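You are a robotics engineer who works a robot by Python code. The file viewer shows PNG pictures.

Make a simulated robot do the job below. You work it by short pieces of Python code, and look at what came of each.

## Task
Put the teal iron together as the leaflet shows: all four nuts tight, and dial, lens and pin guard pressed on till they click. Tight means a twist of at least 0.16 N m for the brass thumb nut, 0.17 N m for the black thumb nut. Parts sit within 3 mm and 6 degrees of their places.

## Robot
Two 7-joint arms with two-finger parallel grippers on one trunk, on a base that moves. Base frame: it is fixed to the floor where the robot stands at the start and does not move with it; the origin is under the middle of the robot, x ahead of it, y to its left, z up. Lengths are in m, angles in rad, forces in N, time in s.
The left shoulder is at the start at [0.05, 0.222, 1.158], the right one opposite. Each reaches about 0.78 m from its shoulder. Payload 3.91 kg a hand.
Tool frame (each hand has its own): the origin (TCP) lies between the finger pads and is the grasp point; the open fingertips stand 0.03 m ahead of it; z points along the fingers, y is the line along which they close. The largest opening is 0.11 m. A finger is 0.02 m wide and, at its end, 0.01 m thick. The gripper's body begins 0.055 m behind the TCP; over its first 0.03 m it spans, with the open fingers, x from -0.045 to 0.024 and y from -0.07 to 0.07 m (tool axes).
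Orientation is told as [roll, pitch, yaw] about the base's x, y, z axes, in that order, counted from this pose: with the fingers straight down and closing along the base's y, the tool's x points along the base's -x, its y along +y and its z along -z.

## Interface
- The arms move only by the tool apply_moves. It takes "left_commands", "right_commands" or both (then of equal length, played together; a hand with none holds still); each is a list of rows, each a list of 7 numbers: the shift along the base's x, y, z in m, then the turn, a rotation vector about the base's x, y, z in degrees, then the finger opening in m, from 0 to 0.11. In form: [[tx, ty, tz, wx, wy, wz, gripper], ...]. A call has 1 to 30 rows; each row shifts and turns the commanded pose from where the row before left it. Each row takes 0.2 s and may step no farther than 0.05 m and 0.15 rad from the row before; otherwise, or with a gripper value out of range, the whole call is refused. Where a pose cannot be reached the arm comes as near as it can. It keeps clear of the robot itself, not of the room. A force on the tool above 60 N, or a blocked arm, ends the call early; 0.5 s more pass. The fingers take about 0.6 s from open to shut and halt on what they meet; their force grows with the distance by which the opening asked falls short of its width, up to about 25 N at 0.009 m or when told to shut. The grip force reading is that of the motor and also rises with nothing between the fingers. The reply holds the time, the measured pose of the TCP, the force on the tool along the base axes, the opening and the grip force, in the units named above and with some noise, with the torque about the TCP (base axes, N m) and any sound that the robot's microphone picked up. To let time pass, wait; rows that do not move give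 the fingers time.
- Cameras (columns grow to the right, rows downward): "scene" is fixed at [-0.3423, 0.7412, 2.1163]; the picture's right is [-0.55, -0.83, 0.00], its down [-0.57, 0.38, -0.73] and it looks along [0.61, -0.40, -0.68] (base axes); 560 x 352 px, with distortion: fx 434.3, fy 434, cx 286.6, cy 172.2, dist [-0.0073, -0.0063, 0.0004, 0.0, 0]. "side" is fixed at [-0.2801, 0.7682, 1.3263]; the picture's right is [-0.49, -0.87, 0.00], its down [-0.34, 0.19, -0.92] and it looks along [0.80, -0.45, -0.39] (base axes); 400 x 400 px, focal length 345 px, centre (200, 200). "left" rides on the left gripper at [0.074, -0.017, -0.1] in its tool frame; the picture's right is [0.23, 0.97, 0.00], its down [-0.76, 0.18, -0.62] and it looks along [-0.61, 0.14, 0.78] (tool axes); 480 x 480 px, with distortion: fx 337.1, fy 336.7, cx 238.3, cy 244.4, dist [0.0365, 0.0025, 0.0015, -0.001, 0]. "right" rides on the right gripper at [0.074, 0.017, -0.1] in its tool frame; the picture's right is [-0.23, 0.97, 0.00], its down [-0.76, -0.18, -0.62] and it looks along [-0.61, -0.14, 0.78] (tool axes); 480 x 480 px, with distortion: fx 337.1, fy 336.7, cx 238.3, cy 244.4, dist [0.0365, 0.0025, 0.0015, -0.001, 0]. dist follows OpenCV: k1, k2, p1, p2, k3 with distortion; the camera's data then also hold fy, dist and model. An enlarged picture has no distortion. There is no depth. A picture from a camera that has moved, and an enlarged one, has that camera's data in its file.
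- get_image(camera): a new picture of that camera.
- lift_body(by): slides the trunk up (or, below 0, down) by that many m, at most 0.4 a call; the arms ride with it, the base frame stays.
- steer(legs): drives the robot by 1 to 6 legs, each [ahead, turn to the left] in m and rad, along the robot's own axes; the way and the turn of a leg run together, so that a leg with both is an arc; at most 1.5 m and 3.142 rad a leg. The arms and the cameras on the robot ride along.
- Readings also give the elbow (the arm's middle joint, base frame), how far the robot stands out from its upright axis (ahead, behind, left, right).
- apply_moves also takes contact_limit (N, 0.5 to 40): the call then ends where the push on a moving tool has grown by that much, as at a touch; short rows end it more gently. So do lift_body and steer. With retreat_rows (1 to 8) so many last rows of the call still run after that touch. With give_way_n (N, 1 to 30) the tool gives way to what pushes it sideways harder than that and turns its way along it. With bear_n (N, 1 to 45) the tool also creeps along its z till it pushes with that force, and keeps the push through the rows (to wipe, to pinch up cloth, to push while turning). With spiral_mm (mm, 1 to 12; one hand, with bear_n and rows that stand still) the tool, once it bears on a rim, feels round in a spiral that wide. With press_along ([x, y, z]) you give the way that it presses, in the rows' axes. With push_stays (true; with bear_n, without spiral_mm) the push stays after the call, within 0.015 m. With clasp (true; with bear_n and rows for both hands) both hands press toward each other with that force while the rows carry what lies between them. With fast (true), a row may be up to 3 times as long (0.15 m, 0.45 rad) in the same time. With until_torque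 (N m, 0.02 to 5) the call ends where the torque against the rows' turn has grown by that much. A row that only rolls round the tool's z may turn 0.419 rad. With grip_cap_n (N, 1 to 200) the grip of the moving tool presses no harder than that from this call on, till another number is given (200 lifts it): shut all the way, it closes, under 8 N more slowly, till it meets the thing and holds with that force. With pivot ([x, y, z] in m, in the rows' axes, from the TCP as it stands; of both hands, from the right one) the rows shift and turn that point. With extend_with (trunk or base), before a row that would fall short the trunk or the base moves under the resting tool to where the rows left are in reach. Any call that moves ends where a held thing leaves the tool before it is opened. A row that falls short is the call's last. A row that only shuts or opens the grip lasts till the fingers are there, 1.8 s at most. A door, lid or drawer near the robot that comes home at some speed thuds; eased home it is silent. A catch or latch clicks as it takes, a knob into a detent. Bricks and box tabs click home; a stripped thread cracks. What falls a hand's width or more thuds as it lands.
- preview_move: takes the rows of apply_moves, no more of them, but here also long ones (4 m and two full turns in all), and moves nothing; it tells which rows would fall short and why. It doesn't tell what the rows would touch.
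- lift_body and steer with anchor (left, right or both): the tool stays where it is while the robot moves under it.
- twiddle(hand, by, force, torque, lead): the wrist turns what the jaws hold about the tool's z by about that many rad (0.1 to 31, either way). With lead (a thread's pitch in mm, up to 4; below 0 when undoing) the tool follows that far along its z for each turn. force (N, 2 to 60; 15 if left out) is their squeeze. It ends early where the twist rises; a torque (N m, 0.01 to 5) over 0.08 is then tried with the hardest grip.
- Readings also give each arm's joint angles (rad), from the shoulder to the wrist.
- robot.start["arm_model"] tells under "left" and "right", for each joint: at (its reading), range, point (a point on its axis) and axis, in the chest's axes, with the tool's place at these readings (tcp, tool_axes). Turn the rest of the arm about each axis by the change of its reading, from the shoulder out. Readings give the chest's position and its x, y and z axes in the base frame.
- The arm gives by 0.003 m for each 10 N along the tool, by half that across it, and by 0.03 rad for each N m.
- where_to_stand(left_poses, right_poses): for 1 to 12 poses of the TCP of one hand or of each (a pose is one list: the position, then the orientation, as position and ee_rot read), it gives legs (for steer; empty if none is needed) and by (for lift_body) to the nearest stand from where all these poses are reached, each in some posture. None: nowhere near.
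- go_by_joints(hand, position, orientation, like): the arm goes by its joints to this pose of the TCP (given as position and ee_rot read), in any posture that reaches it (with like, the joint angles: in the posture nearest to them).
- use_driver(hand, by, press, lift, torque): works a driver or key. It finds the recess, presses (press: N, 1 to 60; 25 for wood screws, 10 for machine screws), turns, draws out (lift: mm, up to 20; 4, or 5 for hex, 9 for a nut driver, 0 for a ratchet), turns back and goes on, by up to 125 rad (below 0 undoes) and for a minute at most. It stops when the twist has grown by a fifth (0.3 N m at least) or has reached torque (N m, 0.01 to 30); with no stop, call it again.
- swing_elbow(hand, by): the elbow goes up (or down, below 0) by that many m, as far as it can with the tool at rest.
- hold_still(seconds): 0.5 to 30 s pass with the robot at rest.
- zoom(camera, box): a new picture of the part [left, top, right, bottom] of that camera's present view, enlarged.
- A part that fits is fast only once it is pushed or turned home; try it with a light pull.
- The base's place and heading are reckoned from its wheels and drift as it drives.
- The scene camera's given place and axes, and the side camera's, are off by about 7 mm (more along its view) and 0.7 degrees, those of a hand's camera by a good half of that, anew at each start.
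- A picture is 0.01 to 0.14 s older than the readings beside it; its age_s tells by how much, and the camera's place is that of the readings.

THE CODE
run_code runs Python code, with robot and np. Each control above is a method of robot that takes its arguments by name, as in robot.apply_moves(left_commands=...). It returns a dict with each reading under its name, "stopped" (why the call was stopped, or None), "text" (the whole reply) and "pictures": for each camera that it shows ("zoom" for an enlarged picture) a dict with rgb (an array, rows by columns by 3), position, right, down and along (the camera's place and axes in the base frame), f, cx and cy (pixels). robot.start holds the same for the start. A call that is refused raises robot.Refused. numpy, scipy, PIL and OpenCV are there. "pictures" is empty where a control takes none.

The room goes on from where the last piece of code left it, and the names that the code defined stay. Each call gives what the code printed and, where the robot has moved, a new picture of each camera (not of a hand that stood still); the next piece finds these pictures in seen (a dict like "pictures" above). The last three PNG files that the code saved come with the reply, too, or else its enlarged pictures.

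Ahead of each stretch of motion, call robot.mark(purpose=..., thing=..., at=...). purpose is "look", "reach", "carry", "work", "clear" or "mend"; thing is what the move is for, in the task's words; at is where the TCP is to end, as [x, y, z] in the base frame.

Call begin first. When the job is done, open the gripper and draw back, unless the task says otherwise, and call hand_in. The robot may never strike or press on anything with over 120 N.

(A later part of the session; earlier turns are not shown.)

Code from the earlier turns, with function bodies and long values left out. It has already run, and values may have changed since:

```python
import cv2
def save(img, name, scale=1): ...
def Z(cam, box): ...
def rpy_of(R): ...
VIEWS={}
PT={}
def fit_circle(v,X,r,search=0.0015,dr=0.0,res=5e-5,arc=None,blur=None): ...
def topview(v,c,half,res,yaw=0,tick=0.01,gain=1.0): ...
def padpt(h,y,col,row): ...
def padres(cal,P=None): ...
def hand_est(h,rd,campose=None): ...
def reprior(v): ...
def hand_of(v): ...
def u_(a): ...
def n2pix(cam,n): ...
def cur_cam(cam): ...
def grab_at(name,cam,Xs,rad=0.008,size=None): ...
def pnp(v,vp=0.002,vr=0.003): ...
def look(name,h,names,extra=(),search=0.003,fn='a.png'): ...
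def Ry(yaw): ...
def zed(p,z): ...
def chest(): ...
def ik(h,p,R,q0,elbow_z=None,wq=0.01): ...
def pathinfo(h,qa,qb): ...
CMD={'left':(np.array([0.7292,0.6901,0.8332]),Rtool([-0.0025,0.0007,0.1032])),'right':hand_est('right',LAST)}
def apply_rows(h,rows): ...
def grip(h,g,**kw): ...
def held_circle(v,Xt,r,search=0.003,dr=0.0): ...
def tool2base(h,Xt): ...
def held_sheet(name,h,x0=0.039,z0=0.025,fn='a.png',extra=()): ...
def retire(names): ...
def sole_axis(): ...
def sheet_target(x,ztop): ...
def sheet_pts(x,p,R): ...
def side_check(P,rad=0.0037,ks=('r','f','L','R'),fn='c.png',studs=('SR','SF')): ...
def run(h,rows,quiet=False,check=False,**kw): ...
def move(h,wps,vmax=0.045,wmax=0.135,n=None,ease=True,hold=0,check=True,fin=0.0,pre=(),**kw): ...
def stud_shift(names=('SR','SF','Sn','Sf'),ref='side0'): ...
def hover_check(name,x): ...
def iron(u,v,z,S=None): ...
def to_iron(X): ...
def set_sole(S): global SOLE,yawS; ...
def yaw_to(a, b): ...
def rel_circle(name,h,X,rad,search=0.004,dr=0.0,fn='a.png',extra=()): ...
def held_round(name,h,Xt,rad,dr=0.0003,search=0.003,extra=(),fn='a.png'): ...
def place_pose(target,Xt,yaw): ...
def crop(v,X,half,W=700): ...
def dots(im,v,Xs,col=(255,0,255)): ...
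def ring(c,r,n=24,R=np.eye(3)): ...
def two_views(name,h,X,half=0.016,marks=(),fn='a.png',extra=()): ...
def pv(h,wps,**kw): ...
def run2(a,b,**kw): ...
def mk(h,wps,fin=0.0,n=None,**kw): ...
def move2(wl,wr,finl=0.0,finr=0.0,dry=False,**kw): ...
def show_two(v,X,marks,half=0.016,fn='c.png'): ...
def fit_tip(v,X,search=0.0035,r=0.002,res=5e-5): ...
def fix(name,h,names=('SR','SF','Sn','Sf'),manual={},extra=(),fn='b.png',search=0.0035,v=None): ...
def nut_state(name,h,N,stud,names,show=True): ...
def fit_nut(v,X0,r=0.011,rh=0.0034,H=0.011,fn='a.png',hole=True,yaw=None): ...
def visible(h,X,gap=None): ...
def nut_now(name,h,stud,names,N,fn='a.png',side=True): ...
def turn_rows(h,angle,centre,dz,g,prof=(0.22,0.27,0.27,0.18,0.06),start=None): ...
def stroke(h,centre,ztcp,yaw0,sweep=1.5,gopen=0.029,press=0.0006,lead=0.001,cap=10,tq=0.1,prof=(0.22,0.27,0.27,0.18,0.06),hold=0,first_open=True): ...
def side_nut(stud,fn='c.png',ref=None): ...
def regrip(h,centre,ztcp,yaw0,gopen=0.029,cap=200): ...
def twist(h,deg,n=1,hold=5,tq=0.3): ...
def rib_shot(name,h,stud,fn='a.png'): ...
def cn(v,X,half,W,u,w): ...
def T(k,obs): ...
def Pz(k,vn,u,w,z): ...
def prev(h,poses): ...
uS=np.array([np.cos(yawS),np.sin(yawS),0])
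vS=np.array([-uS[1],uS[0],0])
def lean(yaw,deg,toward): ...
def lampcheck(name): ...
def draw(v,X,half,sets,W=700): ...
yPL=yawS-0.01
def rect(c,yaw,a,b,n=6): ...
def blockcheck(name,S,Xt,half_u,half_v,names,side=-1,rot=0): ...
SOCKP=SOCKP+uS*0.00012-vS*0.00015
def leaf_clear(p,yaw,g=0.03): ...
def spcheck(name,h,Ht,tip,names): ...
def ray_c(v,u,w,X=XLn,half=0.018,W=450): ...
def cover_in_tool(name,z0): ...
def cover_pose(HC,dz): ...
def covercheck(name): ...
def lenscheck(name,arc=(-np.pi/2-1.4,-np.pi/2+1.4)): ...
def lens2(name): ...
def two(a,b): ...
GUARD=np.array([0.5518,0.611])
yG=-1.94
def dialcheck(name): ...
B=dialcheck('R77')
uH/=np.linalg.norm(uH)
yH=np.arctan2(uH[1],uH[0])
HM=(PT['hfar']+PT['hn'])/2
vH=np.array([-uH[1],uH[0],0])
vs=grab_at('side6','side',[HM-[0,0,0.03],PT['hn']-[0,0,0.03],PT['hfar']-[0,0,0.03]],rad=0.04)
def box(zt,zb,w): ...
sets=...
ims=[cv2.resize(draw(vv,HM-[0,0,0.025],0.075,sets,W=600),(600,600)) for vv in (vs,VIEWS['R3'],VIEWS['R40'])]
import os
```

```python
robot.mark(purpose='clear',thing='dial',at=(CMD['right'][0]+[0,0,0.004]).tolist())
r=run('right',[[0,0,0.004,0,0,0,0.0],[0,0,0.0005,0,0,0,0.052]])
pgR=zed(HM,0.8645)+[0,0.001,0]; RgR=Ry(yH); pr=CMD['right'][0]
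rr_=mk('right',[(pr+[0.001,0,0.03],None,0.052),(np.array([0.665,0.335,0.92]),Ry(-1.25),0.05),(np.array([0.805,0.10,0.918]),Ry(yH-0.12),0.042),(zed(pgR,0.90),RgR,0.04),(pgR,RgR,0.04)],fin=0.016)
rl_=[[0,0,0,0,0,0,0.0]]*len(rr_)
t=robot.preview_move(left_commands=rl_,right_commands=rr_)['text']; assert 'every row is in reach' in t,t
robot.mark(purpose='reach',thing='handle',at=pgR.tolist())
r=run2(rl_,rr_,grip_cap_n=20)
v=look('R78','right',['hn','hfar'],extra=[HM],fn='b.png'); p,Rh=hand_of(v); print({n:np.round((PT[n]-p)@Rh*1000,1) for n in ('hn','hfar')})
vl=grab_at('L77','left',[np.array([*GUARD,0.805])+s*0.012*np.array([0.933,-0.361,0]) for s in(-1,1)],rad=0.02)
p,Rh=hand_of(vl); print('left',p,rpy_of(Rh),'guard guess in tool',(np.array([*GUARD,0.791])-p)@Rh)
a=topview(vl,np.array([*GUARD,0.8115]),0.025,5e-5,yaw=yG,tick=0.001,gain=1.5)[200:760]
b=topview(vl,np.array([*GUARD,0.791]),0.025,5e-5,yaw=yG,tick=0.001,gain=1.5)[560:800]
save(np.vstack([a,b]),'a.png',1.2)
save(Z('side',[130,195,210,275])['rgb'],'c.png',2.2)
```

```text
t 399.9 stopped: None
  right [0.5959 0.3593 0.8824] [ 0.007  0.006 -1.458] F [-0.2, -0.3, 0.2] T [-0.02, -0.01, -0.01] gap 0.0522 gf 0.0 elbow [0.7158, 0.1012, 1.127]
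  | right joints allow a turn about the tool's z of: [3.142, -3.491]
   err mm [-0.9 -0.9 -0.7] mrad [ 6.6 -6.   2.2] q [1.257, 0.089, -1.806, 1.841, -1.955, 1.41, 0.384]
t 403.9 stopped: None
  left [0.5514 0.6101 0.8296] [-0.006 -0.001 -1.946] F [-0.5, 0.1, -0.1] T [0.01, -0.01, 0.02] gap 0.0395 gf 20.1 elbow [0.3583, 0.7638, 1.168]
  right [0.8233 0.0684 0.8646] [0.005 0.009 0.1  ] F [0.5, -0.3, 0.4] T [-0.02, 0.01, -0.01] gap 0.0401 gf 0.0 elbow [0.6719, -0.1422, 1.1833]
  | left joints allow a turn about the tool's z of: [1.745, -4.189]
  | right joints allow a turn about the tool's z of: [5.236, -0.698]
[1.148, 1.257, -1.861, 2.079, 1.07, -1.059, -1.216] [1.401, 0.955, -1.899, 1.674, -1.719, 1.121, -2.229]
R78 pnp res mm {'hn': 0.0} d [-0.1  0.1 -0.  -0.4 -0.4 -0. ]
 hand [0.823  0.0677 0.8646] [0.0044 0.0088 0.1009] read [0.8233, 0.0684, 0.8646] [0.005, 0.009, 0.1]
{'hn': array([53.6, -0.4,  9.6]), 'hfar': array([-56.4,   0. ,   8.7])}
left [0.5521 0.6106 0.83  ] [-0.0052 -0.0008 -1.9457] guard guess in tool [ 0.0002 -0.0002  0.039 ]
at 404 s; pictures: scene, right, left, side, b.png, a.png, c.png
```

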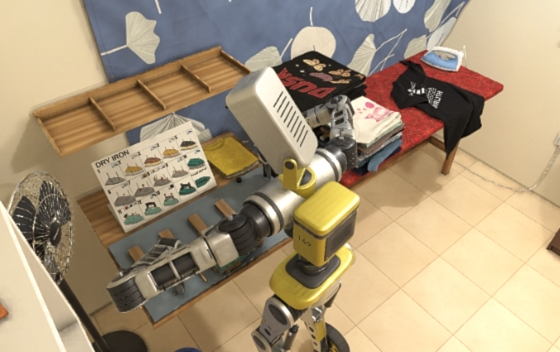

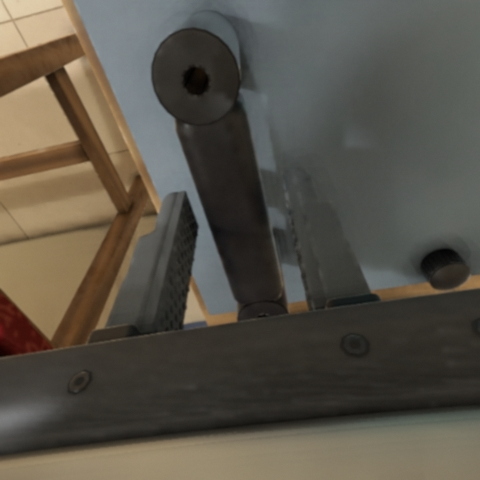

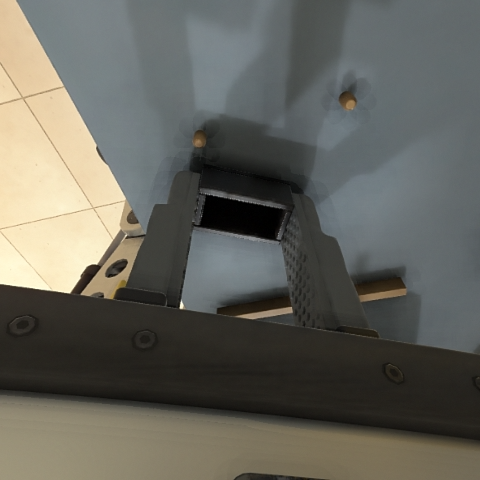

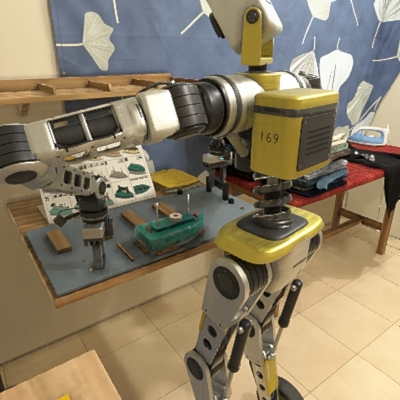

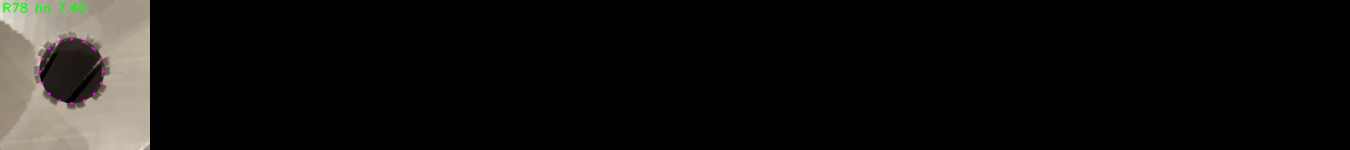

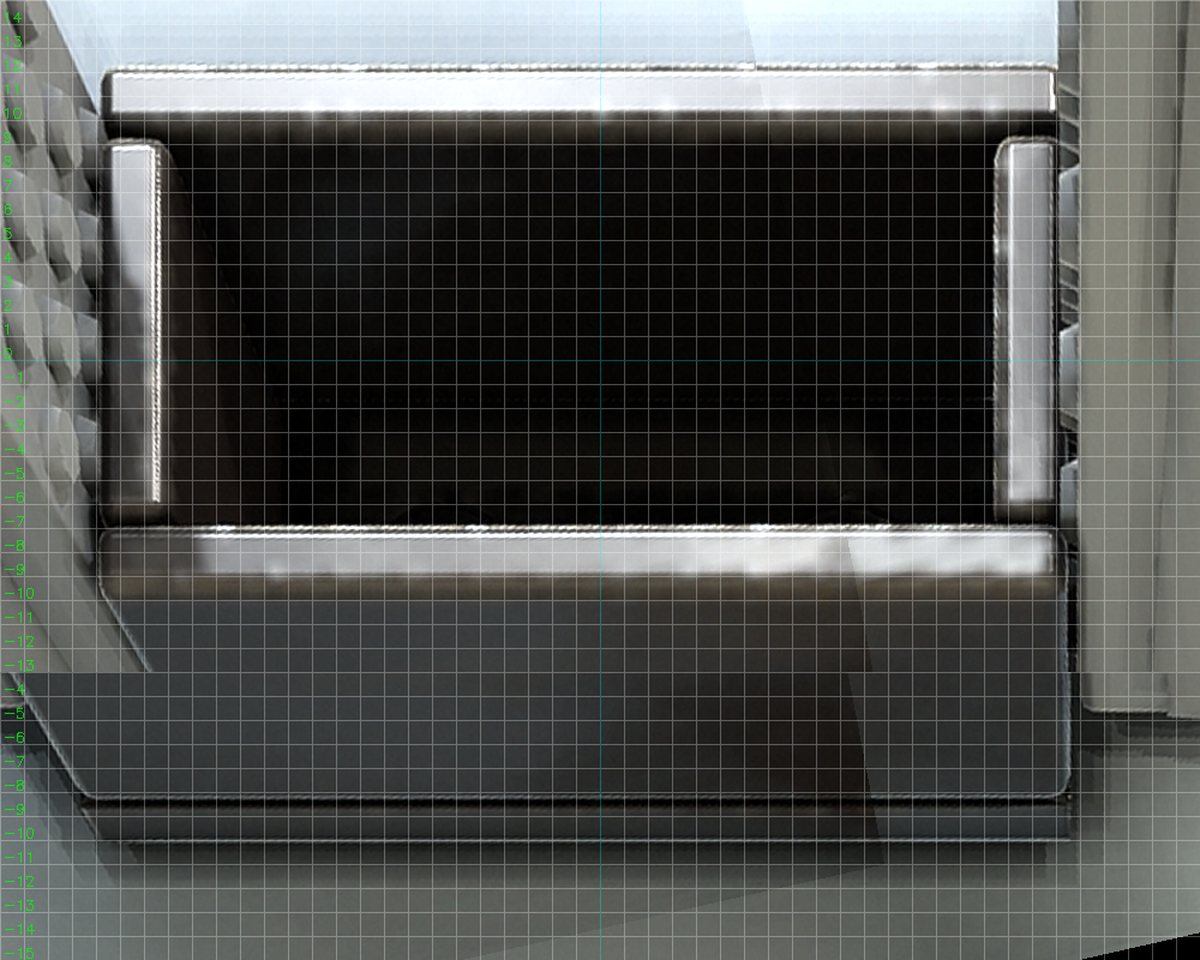

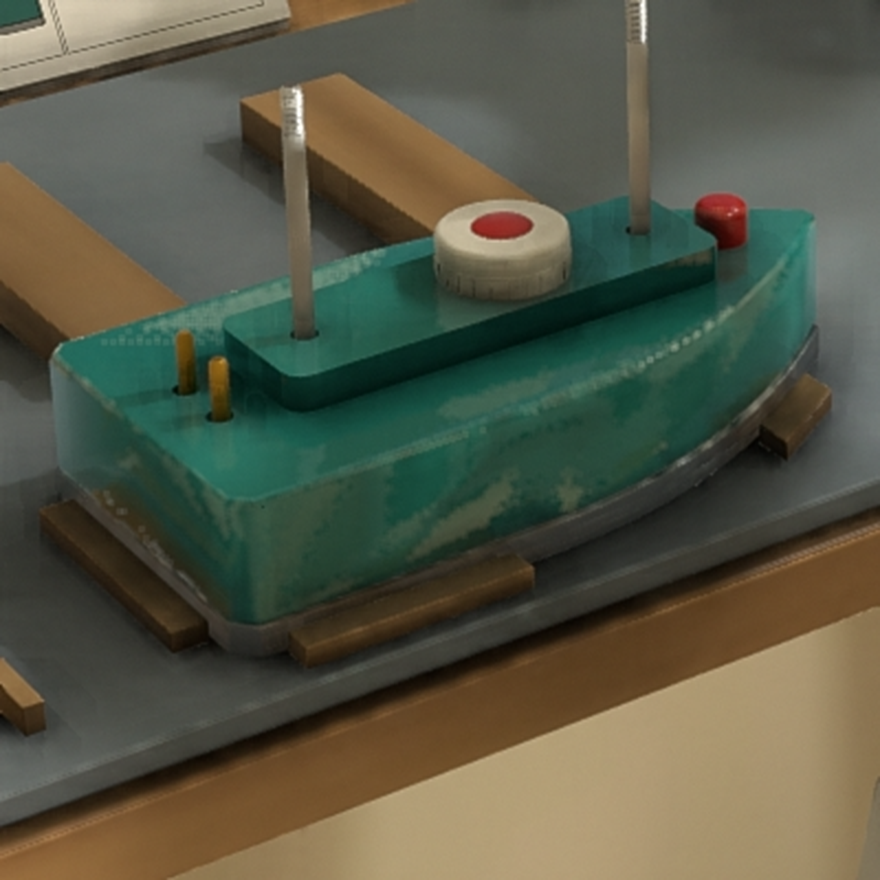

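```python
XGt=np.array([-0.0009,0.0005,0.039]); yoff=0.009
PINS=zed(SOCKP+uS*0.0003,0.8548)
pt,Rt=place_pose(PINS+[0,0,0.029],XGt,yPL-yoff); pt=pt+[0.002,0.0005,-0.001]
pl=CMD['left'][0]
robot.mark(purpose='carry',thing='pin guard',at=pt.tolist())
r=move('left',[(pl+[0.002,-0.005,0.045],None,0.0),(np.array([0.572,0.545,0.925]),Ry(-1.7),0.0),(zed(pt,0.937)+[0,0.004,0],Rt,0.0),(pt,Rt,0.0)],fin=0.012)
def guardcheck(name,pins=True):
    global PINS,yPIN
    v=fix(name,'left',names=('SR',),extra=[PINS+vS*0.0095,PINS-vS*0.0095,tool2base('left',XGt+[0.008,0.014,-0.01]),tool2base('left',XGt+[0.008,-0.014,-0.01])],fn='b.png')
    if pins:
        T_=[fit_circle(v,PINS+vS*s*0.0095,0.0016,0.002,dr=0.0003) for s in(-1,1)]
        PINS=(T_[0][0]+T_[1][0])/2; d=T_[1][0]-T_[0][0]; yPIN=np.arctan2(d[1],d[0])-np.pi/2
        print('pins',PINS,to_iron(PINS),'span',np.linalg.norm(d),'yaw',yPIN,'r',T_[0][1],T_[1][1])
    p,Rh=hand_of(v); B=p+Rh@XGt; yg_=rpy_of(Rh)[2]+yoff
    print('guard underside minus pin tips mm',np.round((B-PINS)*1000,2),'yaw diff',round(yg_-yPIN,4))
    save(draw(v,B,0.036,[[q for s in(-1,1) for q in ring(PINS+u_(yPIN+np.pi/2)[:3]*s*0.0095,0.0016,10)],rect(B,yg_,0.022,0.040),rect(B+[0,0,0.0205],yg_,0.022,0.040)],W=800),'a.png'); return B
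print(u_(0.3))
B=guardcheck('L78')
```

```text
t 406.2 stopped: None
  left [0.5862 0.456  0.921 ] [-0.006  0.005 -1.488] F [0.5, -0.3, -0.1] T [-0.01, 0.03, -0.01] gap 0.0395 gf 19.4 elbow [0.4746, 0.7187, 1.1556]
  | left joints allow a turn about the tool's z of: [2.793, -3.491]
   err mm [-2.7 -0.9 -0.9] mrad [ 3.9  7.8 -5.6] q [1.246, 0.831, -1.695, 2.272, 1.173, -1.447, -0.255]
[0.9553 0.2955 0.    ]
L78 pnp res mm {'SR': 0.02} d [ 0.4 -0.   0.1  0.2  0.9 -0.9]
 hand [0.5869 0.4572 0.9205] [-0.0068  0.0042 -1.4878] minus command mm [-1.9 -0.1 -1.3]
pins [0.5868 0.4561 0.8548] [-0.0312  0.0001  0.8548] span 0.01898757189738849 yaw -1.4634548500861322 r 0.0014750000000000002 0.0015000000000000002
guard underside minus pin tips mm [ 0.4   0.41 26.72] yaw diff -0.0154
at 406 s; pictures: scene, left, side, b.png, a.png
```

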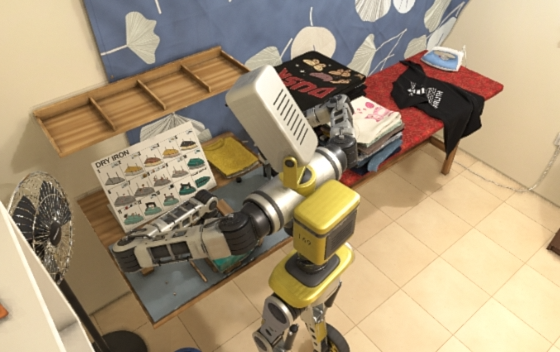

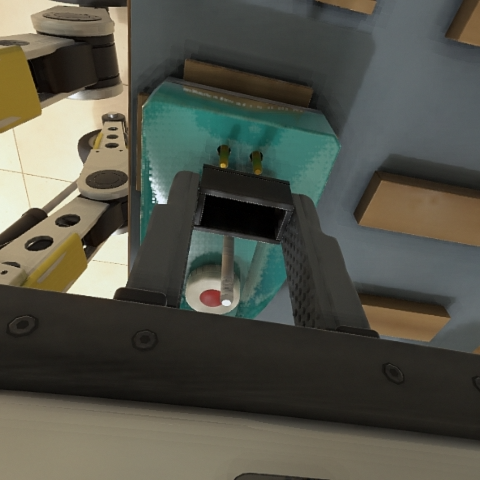

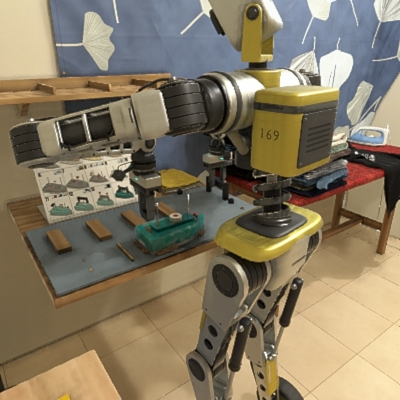

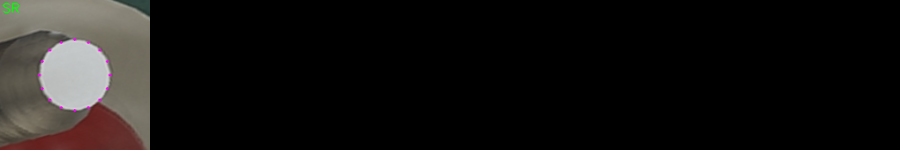

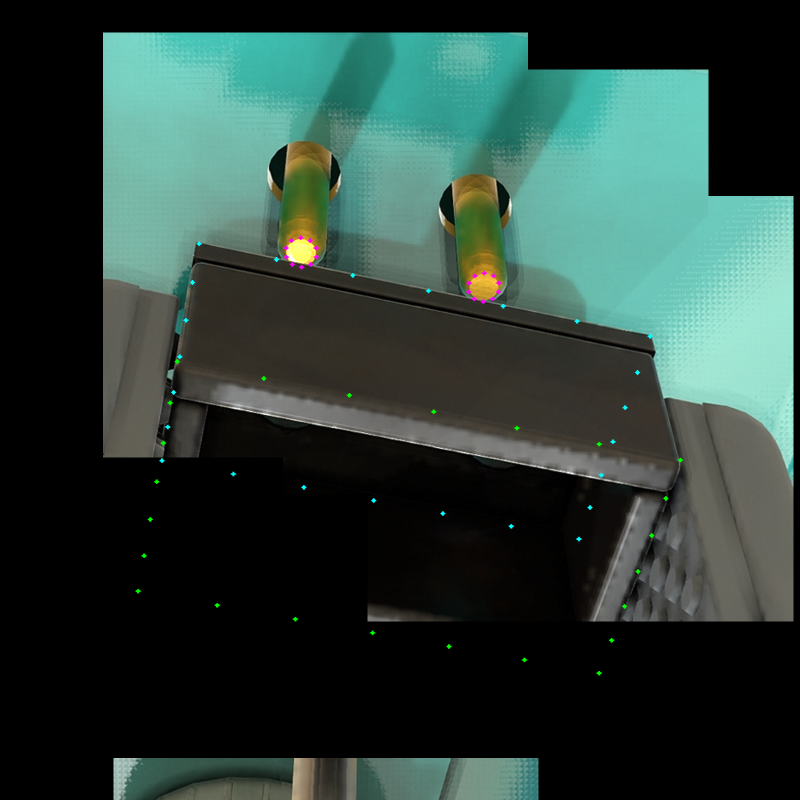

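```python
robot.mark(purpose='work',thing='pin guard',at=(CMD['left'][0]-[0,0,0.044]).tolist())
r=run('left',[[0,0,-0.005,0,0,0.7,0.0]]+[[0,0,-0.005,0,0,0,0.0]]*4+[[0,0,-0.0025,0,0,0,0.0]]*2+[[0,0,-0.004,0,0,0,0.0]]*3+[[0,0,-0.0015,0,0,0,0.0]]*2,contact_limit=5)
v=grab_at('L79','left',[tool2base('left',XGt+[0.004,s*0.014,-0.01]) for s in(-1,1)],rad=0.016); p,Rh=hand_of(v); B=p+Rh@XGt; print('underside',B,'minus pins',np.round((B-PINS)*1000,1))
yg_=rpy_of(Rh)[2]+yoff
save(draw(v,B+[0,0,0.008],0.036,[[q for s in(-1,1) for q in ring(PINS+vS*s*0.0095,0.0016,10)],rect(B,yg_,0.022,0.040),rect(B+[0,0,0.0205],yg_,0.022,0.040)],W=800),'a.png')
save(Z('side',[125,195,185,255])['rgb'],'c.png',2.2)
```

```text
t 408.9 stopped: None
  left [0.5845 0.4569 0.8778] [-0.007  0.003 -1.471] F [0.2, 0.4, 0.2] T [-0.02, 0.0, 0.03] gap 0.0395 gf 19.9 elbow [0.4746, 0.7125, 1.1348]
  | left joints allow a turn about the tool's z of: [2.967, -3.84]
   err mm [-3.3 -1.   1.5] mrad [ 1.9  5.9 -0.9] q [1.157, 0.806, -1.745, 2.196, 1.056, -1.375, -0.251]
underside [0.5857 0.4556 0.8392] minus pins [ -1.1  -0.5 -15.6]
at 409 s; pictures: scene, left, side, a.png, c.png
```

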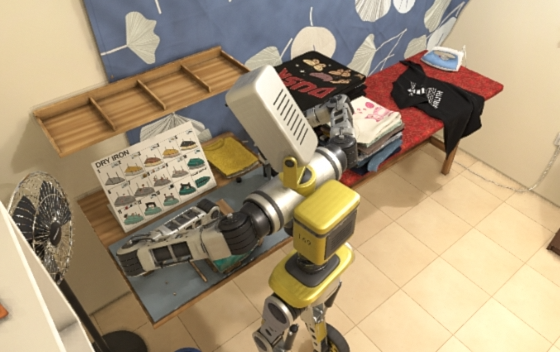

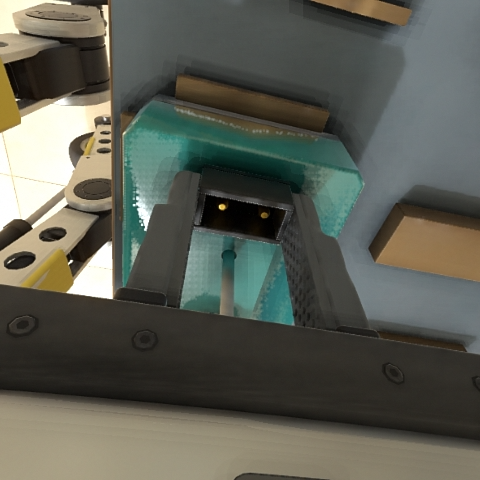

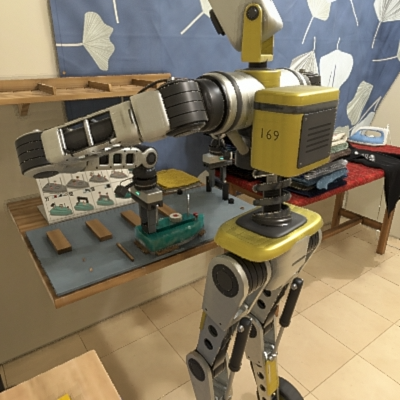

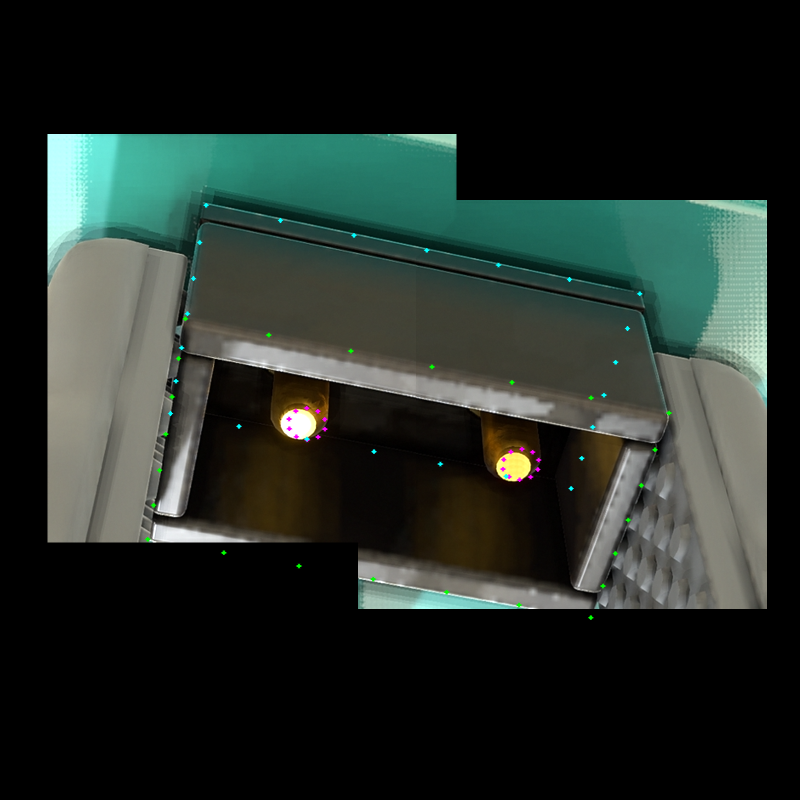

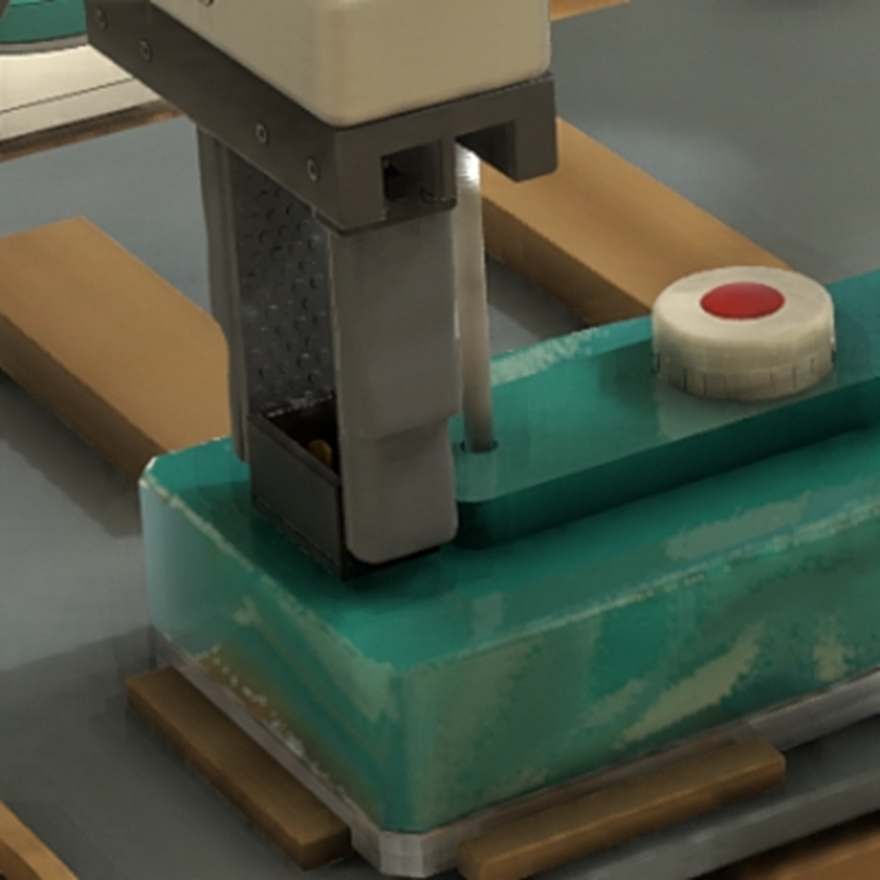

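```python
r=run('left',[[0,0,-0.0012,0,0,0,0.0]]*5,contact_limit=13,grip_cap_n=200)
```

```text
t 410.6 stopped: stopped in row 5 (left hand): the force on the tool changed by as much as was asked; the commanded pose now lies on the row's line, as far along as the tool got
  left [0.5875 0.456  0.8756] [ 0.     0.    -1.477] F [-0.4, 0.5, 0.8] T [0.01, 0.01, 0.0] gap 0.0395 gf 19.9 elbow [0.4748, 0.7125, 1.1356]
  | left joints allow a turn about the tool's z of: [2.967, -3.84]
  | stopped in row 5 (left hand): the force on the tool changed by as much as was asked; the commanded pose now lies on the row's line, as far along as the tool got
   err mm [-0.7 -1.1  0. ] mrad [ 0.1  0.7 -6. ] q [1.154, 0.806, -1.745, 2.187, 1.052, -1.368, -0.262]
at 411 s; pictures: scene, side
```

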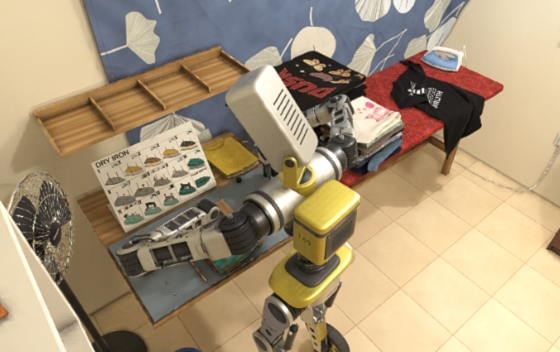

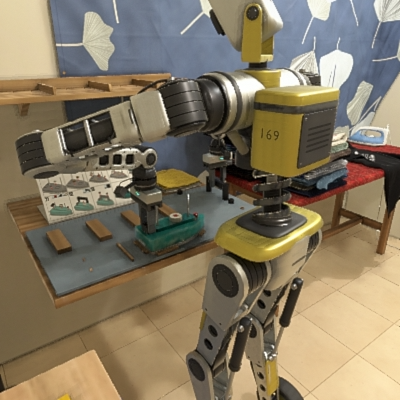

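```python
print(r['text'][:1500])
def gpic(name):
    v=grab_at(name,'left',[tool2base('left',XGt+[a,s*0.014,-0.01]) for s in(-1,1) for a in (0.012,-0.012)]+[zed(PT['SR'],0.8485)],rad=0.016); p,Rh=hand_of(v); B=p+Rh@XGt; print('underside',B,'minus pins',np.round((B-PINS)*1000,1))
    yg_=rpy_of(Rh)[2]+yoff
    save(draw(v,B+[0,0,0.008],0.042,[[q for s in(-1,1) for q in ring(PINS+vS*s*0.0095,0.0016,10)],rect(B,yg_,0.022,0.040),rect(B+[0,0,0.0205],yg_,0.022,0.040),ring(zed(PT['SR'],0.8485),0.003,12)],W=800),'a.png')
    save(Z('side',[125,195,185,255])['rgb'],'c.png',2.2)
gpic('L80'); stud_shift()
```

```text
time_s: 410.6
left_position: [0.5875, 0.456, 0.8756]
left_ee_rot: [0.0, 0.0, -1.477]
left_force: [-0.4, 0.5, 0.8]
left_torque: [0.01, 0.01, 0.0]
left_finger_gap: 0.0395
left_grasp_force: 19.9
left_joint angles: [1.154, 0.806, -1.745, 2.187, 1.052, -1.368, -0.262]
left_elbow: [0.4748, 0.7125, 1.1356]
right_position: [0.8229, 0.0684, 0.8647]
right_ee_rot: [0.005, 0.009, 0.1]
right_force: [0.9, -0.7, 0.1]
right_torque: [-0.01, 0.02, -0.03]
right_finger_gap: 0.0401
right_grasp_force: 0.0
right_joint angles: [1.389, 0.948, -1.902, 1.663, -1.726, 1.108, -2.229]
right_elbow: [0.6749, -0.1429, 1.1867]
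left joints allow a turn about the tool's z of: [2.967, -3.84]
trunk travel left (down, up): [-0.469, 0.014]
robot x, y, heading: [0.3367, 0.24, 0.247]
stands out: [0.481, 0.293, 0.486, 0.522]
chest position: [0.3359, 0.2412, 1.227]
chest axes: [[0.9696, 0.2447, 0.0], [-0.2447, 0.9696, 0.0], [0.0, 0.0, 1.0]]
stopped in row 5 (left hand): the force on the tool changed by as much as was asked; the commanded pose now lies on the row's line, as far along as the tool got
underside [0.5893 0.4552 0.8373] minus pins [  2.5  -0.8 -17.5]
stud shift across side view {'SR': (-3.68, 0.02), 'SF': (-0.26, 0.91), 'Sn': (-3.68, 0.17), 'Sf': (-1.18, 0.28)}
at 411 s; pictures: a.png, c.png
```

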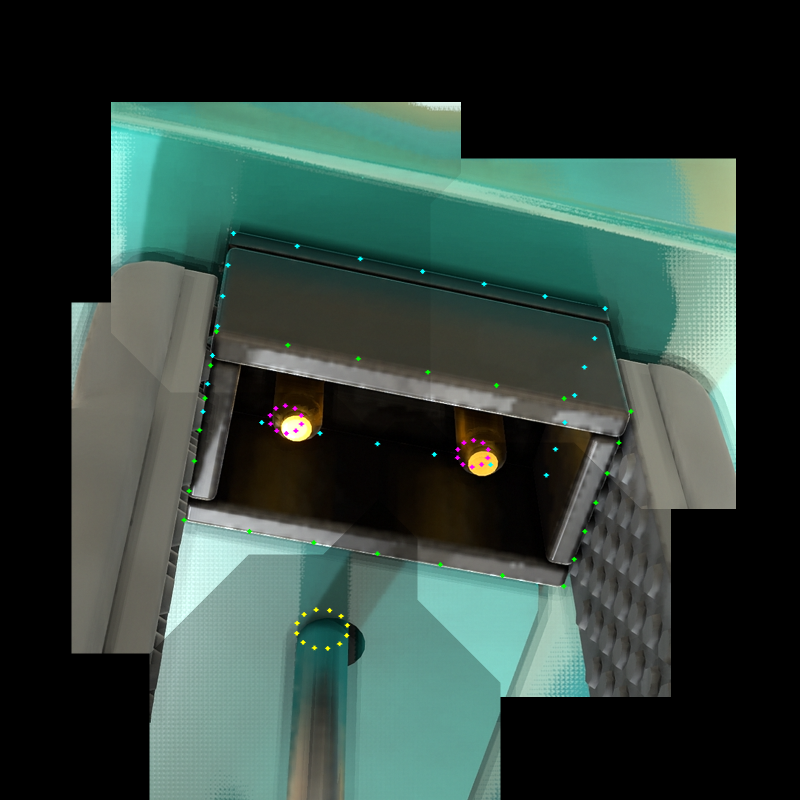

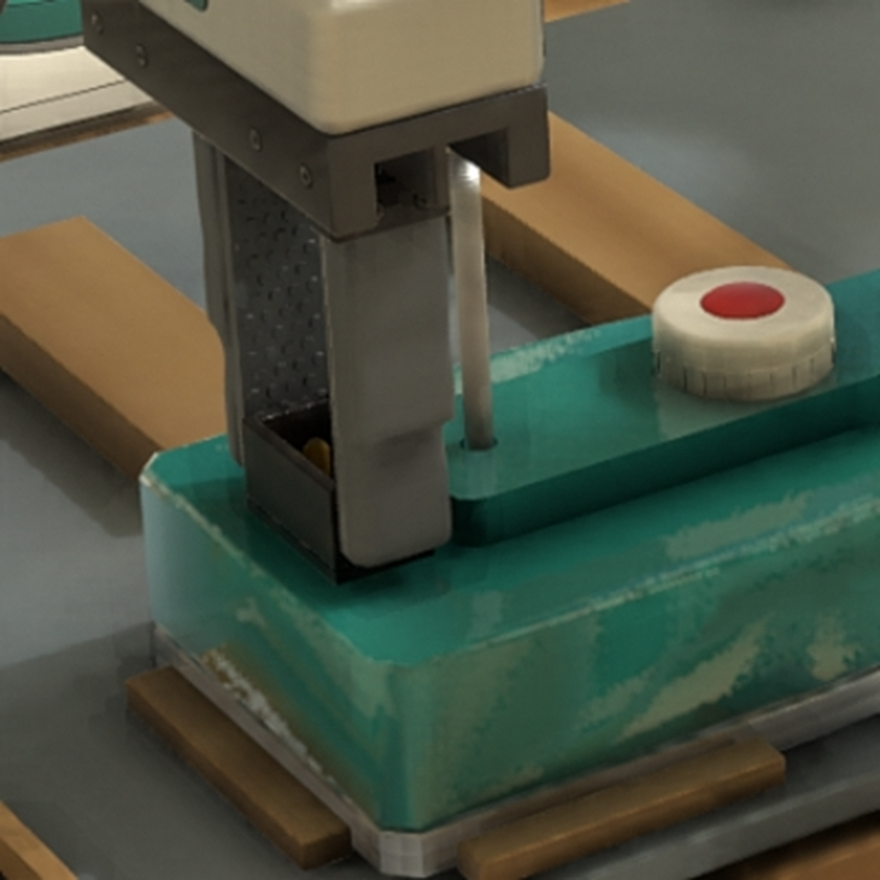

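```python
robot.mark(purpose='mend',thing='pin guard',at=(CMD['left'][0]+[-0.0016,0.0004,0.0004]).tolist())
r=run('left',[[-0.0008,0.0002,0.0004,0,0,0.3,0.0],[-0.0008,0.0002,0,0,0,0,0.0]])
gpic('L81')
```

```text
t 411.4 stopped: None
  left [0.5852 0.4558 0.8764] [-0.003  0.    -1.467] F [0.2, 0.1, 0.5] T [0.01, -0.03, 0.02] gap 0.0395 gf 20.1 elbow [0.4716, 0.7154, 1.1327]
  | left joints allow a turn about the tool's z of: [2.967, -3.84]
   err mm [-1.8 -1.7 -0.1] mrad [-0.2  2.4 -1.9] q [1.148, 0.81, -1.745, 2.196, 1.045, -1.37, -0.248]
underside [0.5864 0.4551 0.8377] minus pins [ -0.4  -1.  -17.1]
at 411 s; pictures: scene, side, a.png, c.png
```

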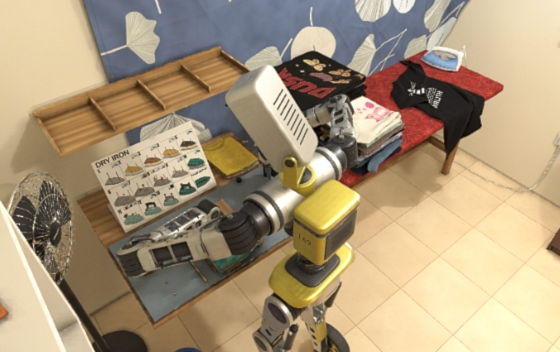

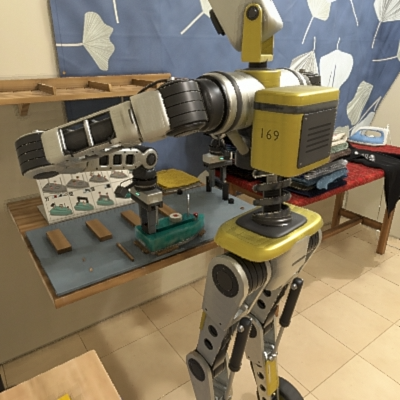

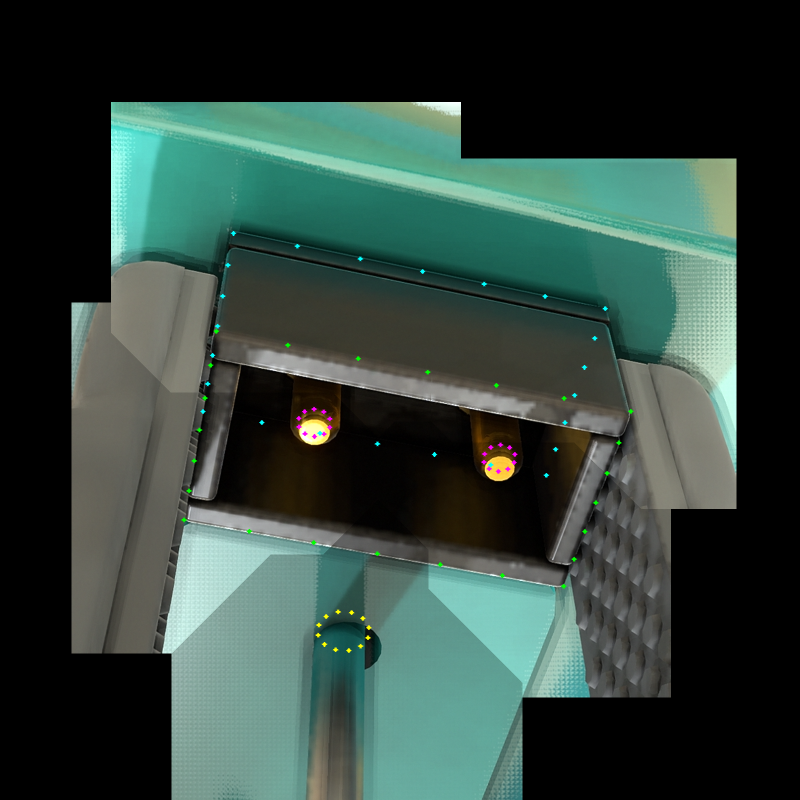

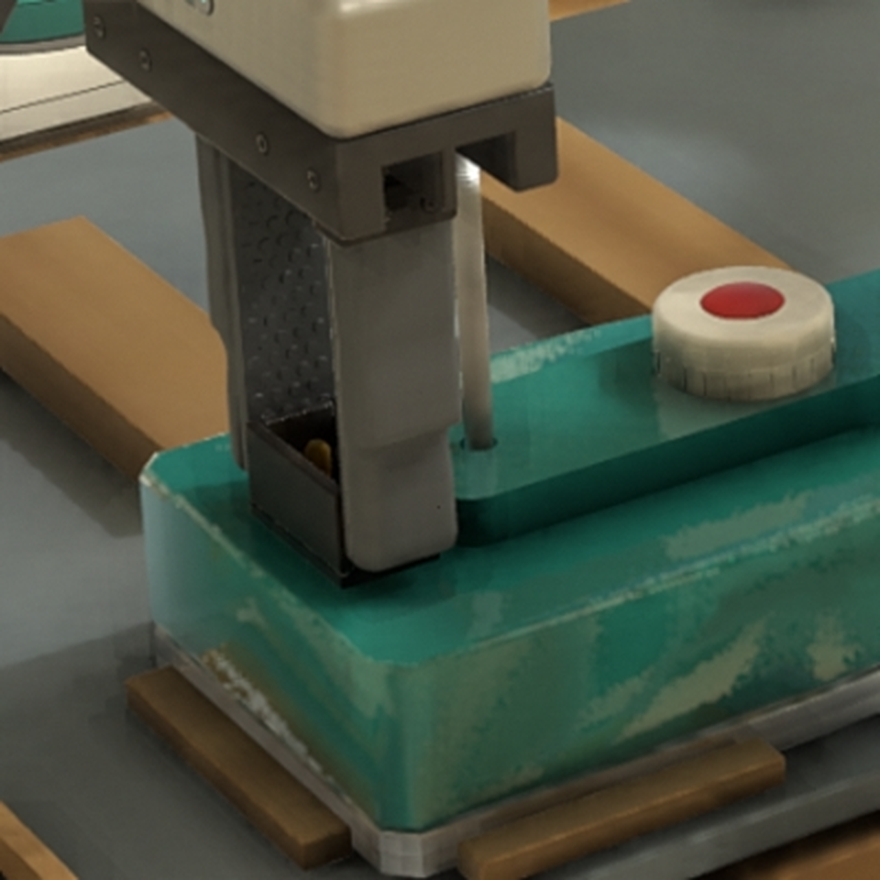

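```python
def pins_in_tool(name,zt=0.0216):
    Xs=[XGt*[1,1,0]+[0,s*0.0095,zt] for s in(-1,1)]
    v=grab_at(name,'left',[tool2base('left',x) for x in Xs]+[zed(PT['SR'],0.8485)],rad=0.008); out=[]; ims=[]
    for x in Xs:
        X,rr,vis,nn=held_circle(v,x,0.0015,0.0025,0.0); out.append(X); ims.append(cv2.resize(vis,(250,250)))
    save(np.hstack(ims),'b.png'); m=(out[0]+out[1])/2; d=out[1]-out[0]
    print('pins minus bores (tool x,y) mm',np.round((m-XGt)[:2]*1000,2),'span',round(np.linalg.norm(d)*1000,2),'skew',round(d[0]/d[1],4)); return m
m=pins_in_tool('L82')
```

```text
pins minus bores (tool x,y) mm [0.02 0.68] span 19.11 skew -0.0059
at 411 s; pictures: b.png
```

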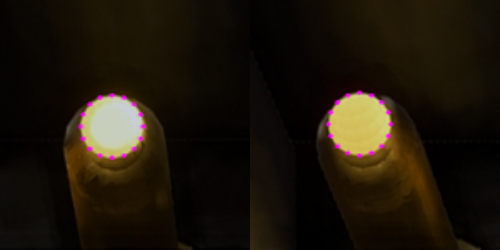

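```python
robot.mark(purpose='work',thing='pin guard',at=(CMD['left'][0]-[0,0,0.001]).tolist())
r=run('left',[[-0.0002,0,-0.0012,0,0,0,0.0]]*3+[[0,0,-0.0012,0,0,0,0.0]]*3,contact_limit=20)
m=pins_in_tool('L83')
```

```text
t 413.5 stopped: stopped in row 6 (left hand): the force on the tool changed by as much as was asked; the commanded pose now lies on the row's line, as far along as the tool got
  left [0.5854 0.4559 0.8769] [ 0.001 -0.001 -1.466] F [1.4, 0.4, 2.9] T [0.01, -0.06, -0.01] gap 0.0395 gf 20.1 elbow [0.4736, 0.7164, 1.1364]
  | left joints allow a turn about the tool's z of: [2.967, -3.84]
  | stopped in row 6 (left hand): the force on the tool changed by as much as was asked; the commanded pose now lies on the row's line, as far along as the tool got
   err mm [-0.8 -1.4  0. ] mrad [ 0.1 -1.  -0.7] q [1.148, 0.812, -1.742, 2.197, 1.044, -1.372, -0.248]
pins minus bores (tool x,y) mm [0.38 0.08] span 19.03 skew -0.0053
at 414 s; pictures: scene, side, b.png
```

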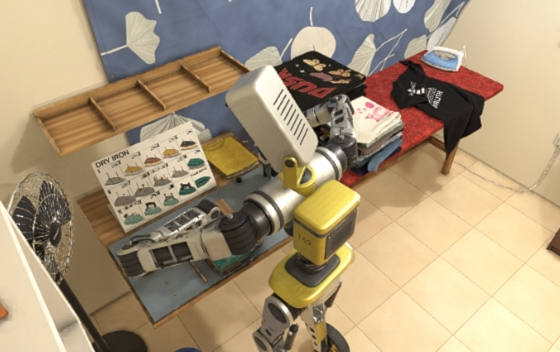

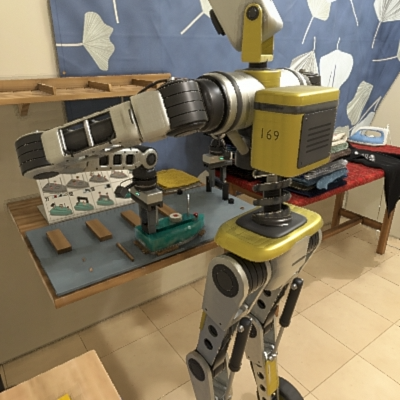

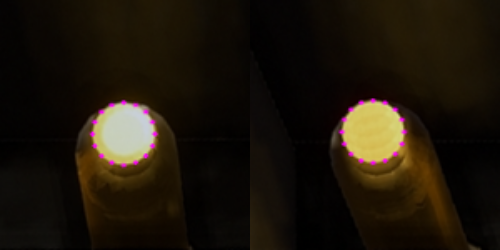

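```python
r=run('left',[[0,0,-0.0012,0,0,0,0.0]]*2+[[0,0,0,0,0,0,0.0]]*3)
F=np.array(r['left_force']); Tq=np.array(r['left_torque']); p,Rh=hand_est('left',r)
for nm,X in (('stud',PT['SR']),('guard',p+Rh@XGt)): print(nm,'would give',np.round(np.cross(X-p,F),3))
print('read',Tq)
a=Z('side',[145,192,170,217])['rgb']; save(a,'c.png',2)
```

```text
t 414.6 stopped: None
  left [0.5848 0.4555 0.8763] [ 0.001 -0.001 -1.466] F [0.7, 1.1, 7.3] T [0.02, -0.04, 0.02] gap 0.0395 gf 20.2 elbow [0.4719, 0.714, 1.1317]
  | left joints allow a turn about the tool's z of: [2.967, -3.84]
  | heard: snap
   err mm [-1.5 -1.8  1.7] mrad [-0.2 -1.8 -0.3] q [1.145, 0.812, -1.744, 2.199, 1.038, -1.37, -0.244]
stud would give [-0.277 -0.004  0.027]
guard would give [ 0.037 -0.032  0.001]
read [ 0.02 -0.04  0.02]
at 415 s; pictures: scene, side, c.png
```

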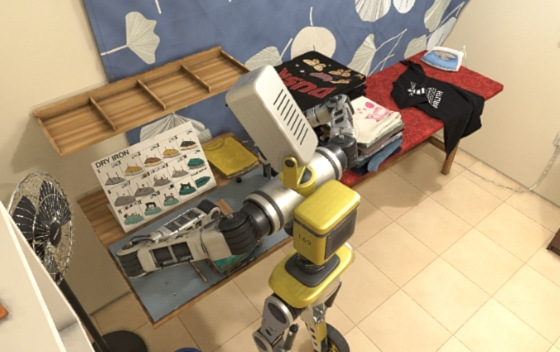

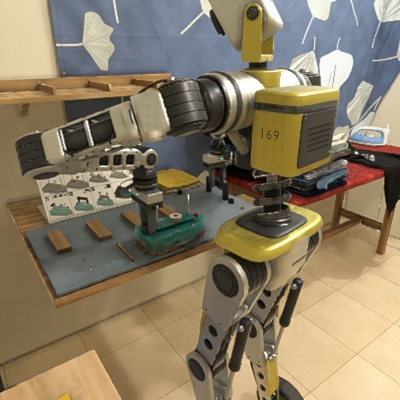

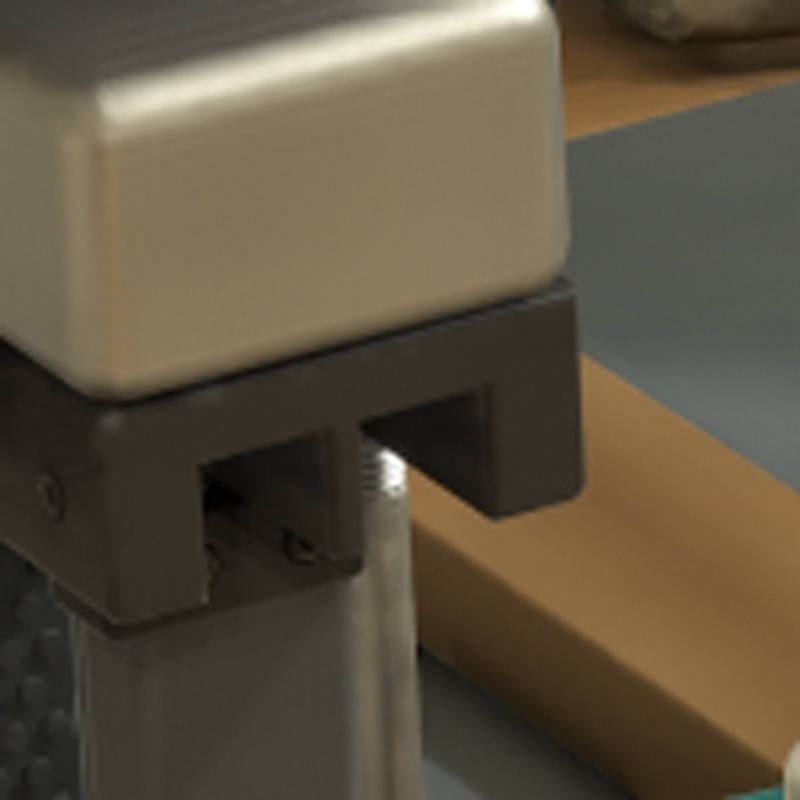

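```python
m0=pins_in_tool('L84'); c0_=Z('side',[125,195,185,255])['rgb']
r=run('left',[[0,0,0.0012,0,0,0,0.0]]*3+[[0,0,0,0,0,0,0.0]]*2,contact_limit=14)
m1=pins_in_tool('L85'); c1_=Z('side',[125,195,185,255])['rgb']
save(np.hstack([c0_[150:,:250],c1_[150:,:250]]),'c.png',3)
```

```text
pins minus bores (tool x,y) mm [0.28 0.57] span 19.11 skew -0.0052
t 415.8 stopped: None
  left [0.5842 0.4573 0.8766] [-0.003 -0.001 -1.468] F [1.4, -0.1, 0.6] T [-0.02, -0.03, 0.04] gap 0.0395 gf 19.5 elbow [0.4722, 0.7134, 1.1366]
  | left joints allow a turn about the tool's z of: [2.967, -3.84]
  | heard: pop
   err mm [-2.3 -1.  -1. ] mrad [-0.9  2.4 -2.6] q [1.147, 0.813, -1.742, 2.203, 1.045, -1.374, -0.246]
pins minus bores (tool x,y) mm [-0.24 -0.1 ] span 19.21 skew -0.0352
at 416 s; pictures: scene, side, b.png, c.png
```

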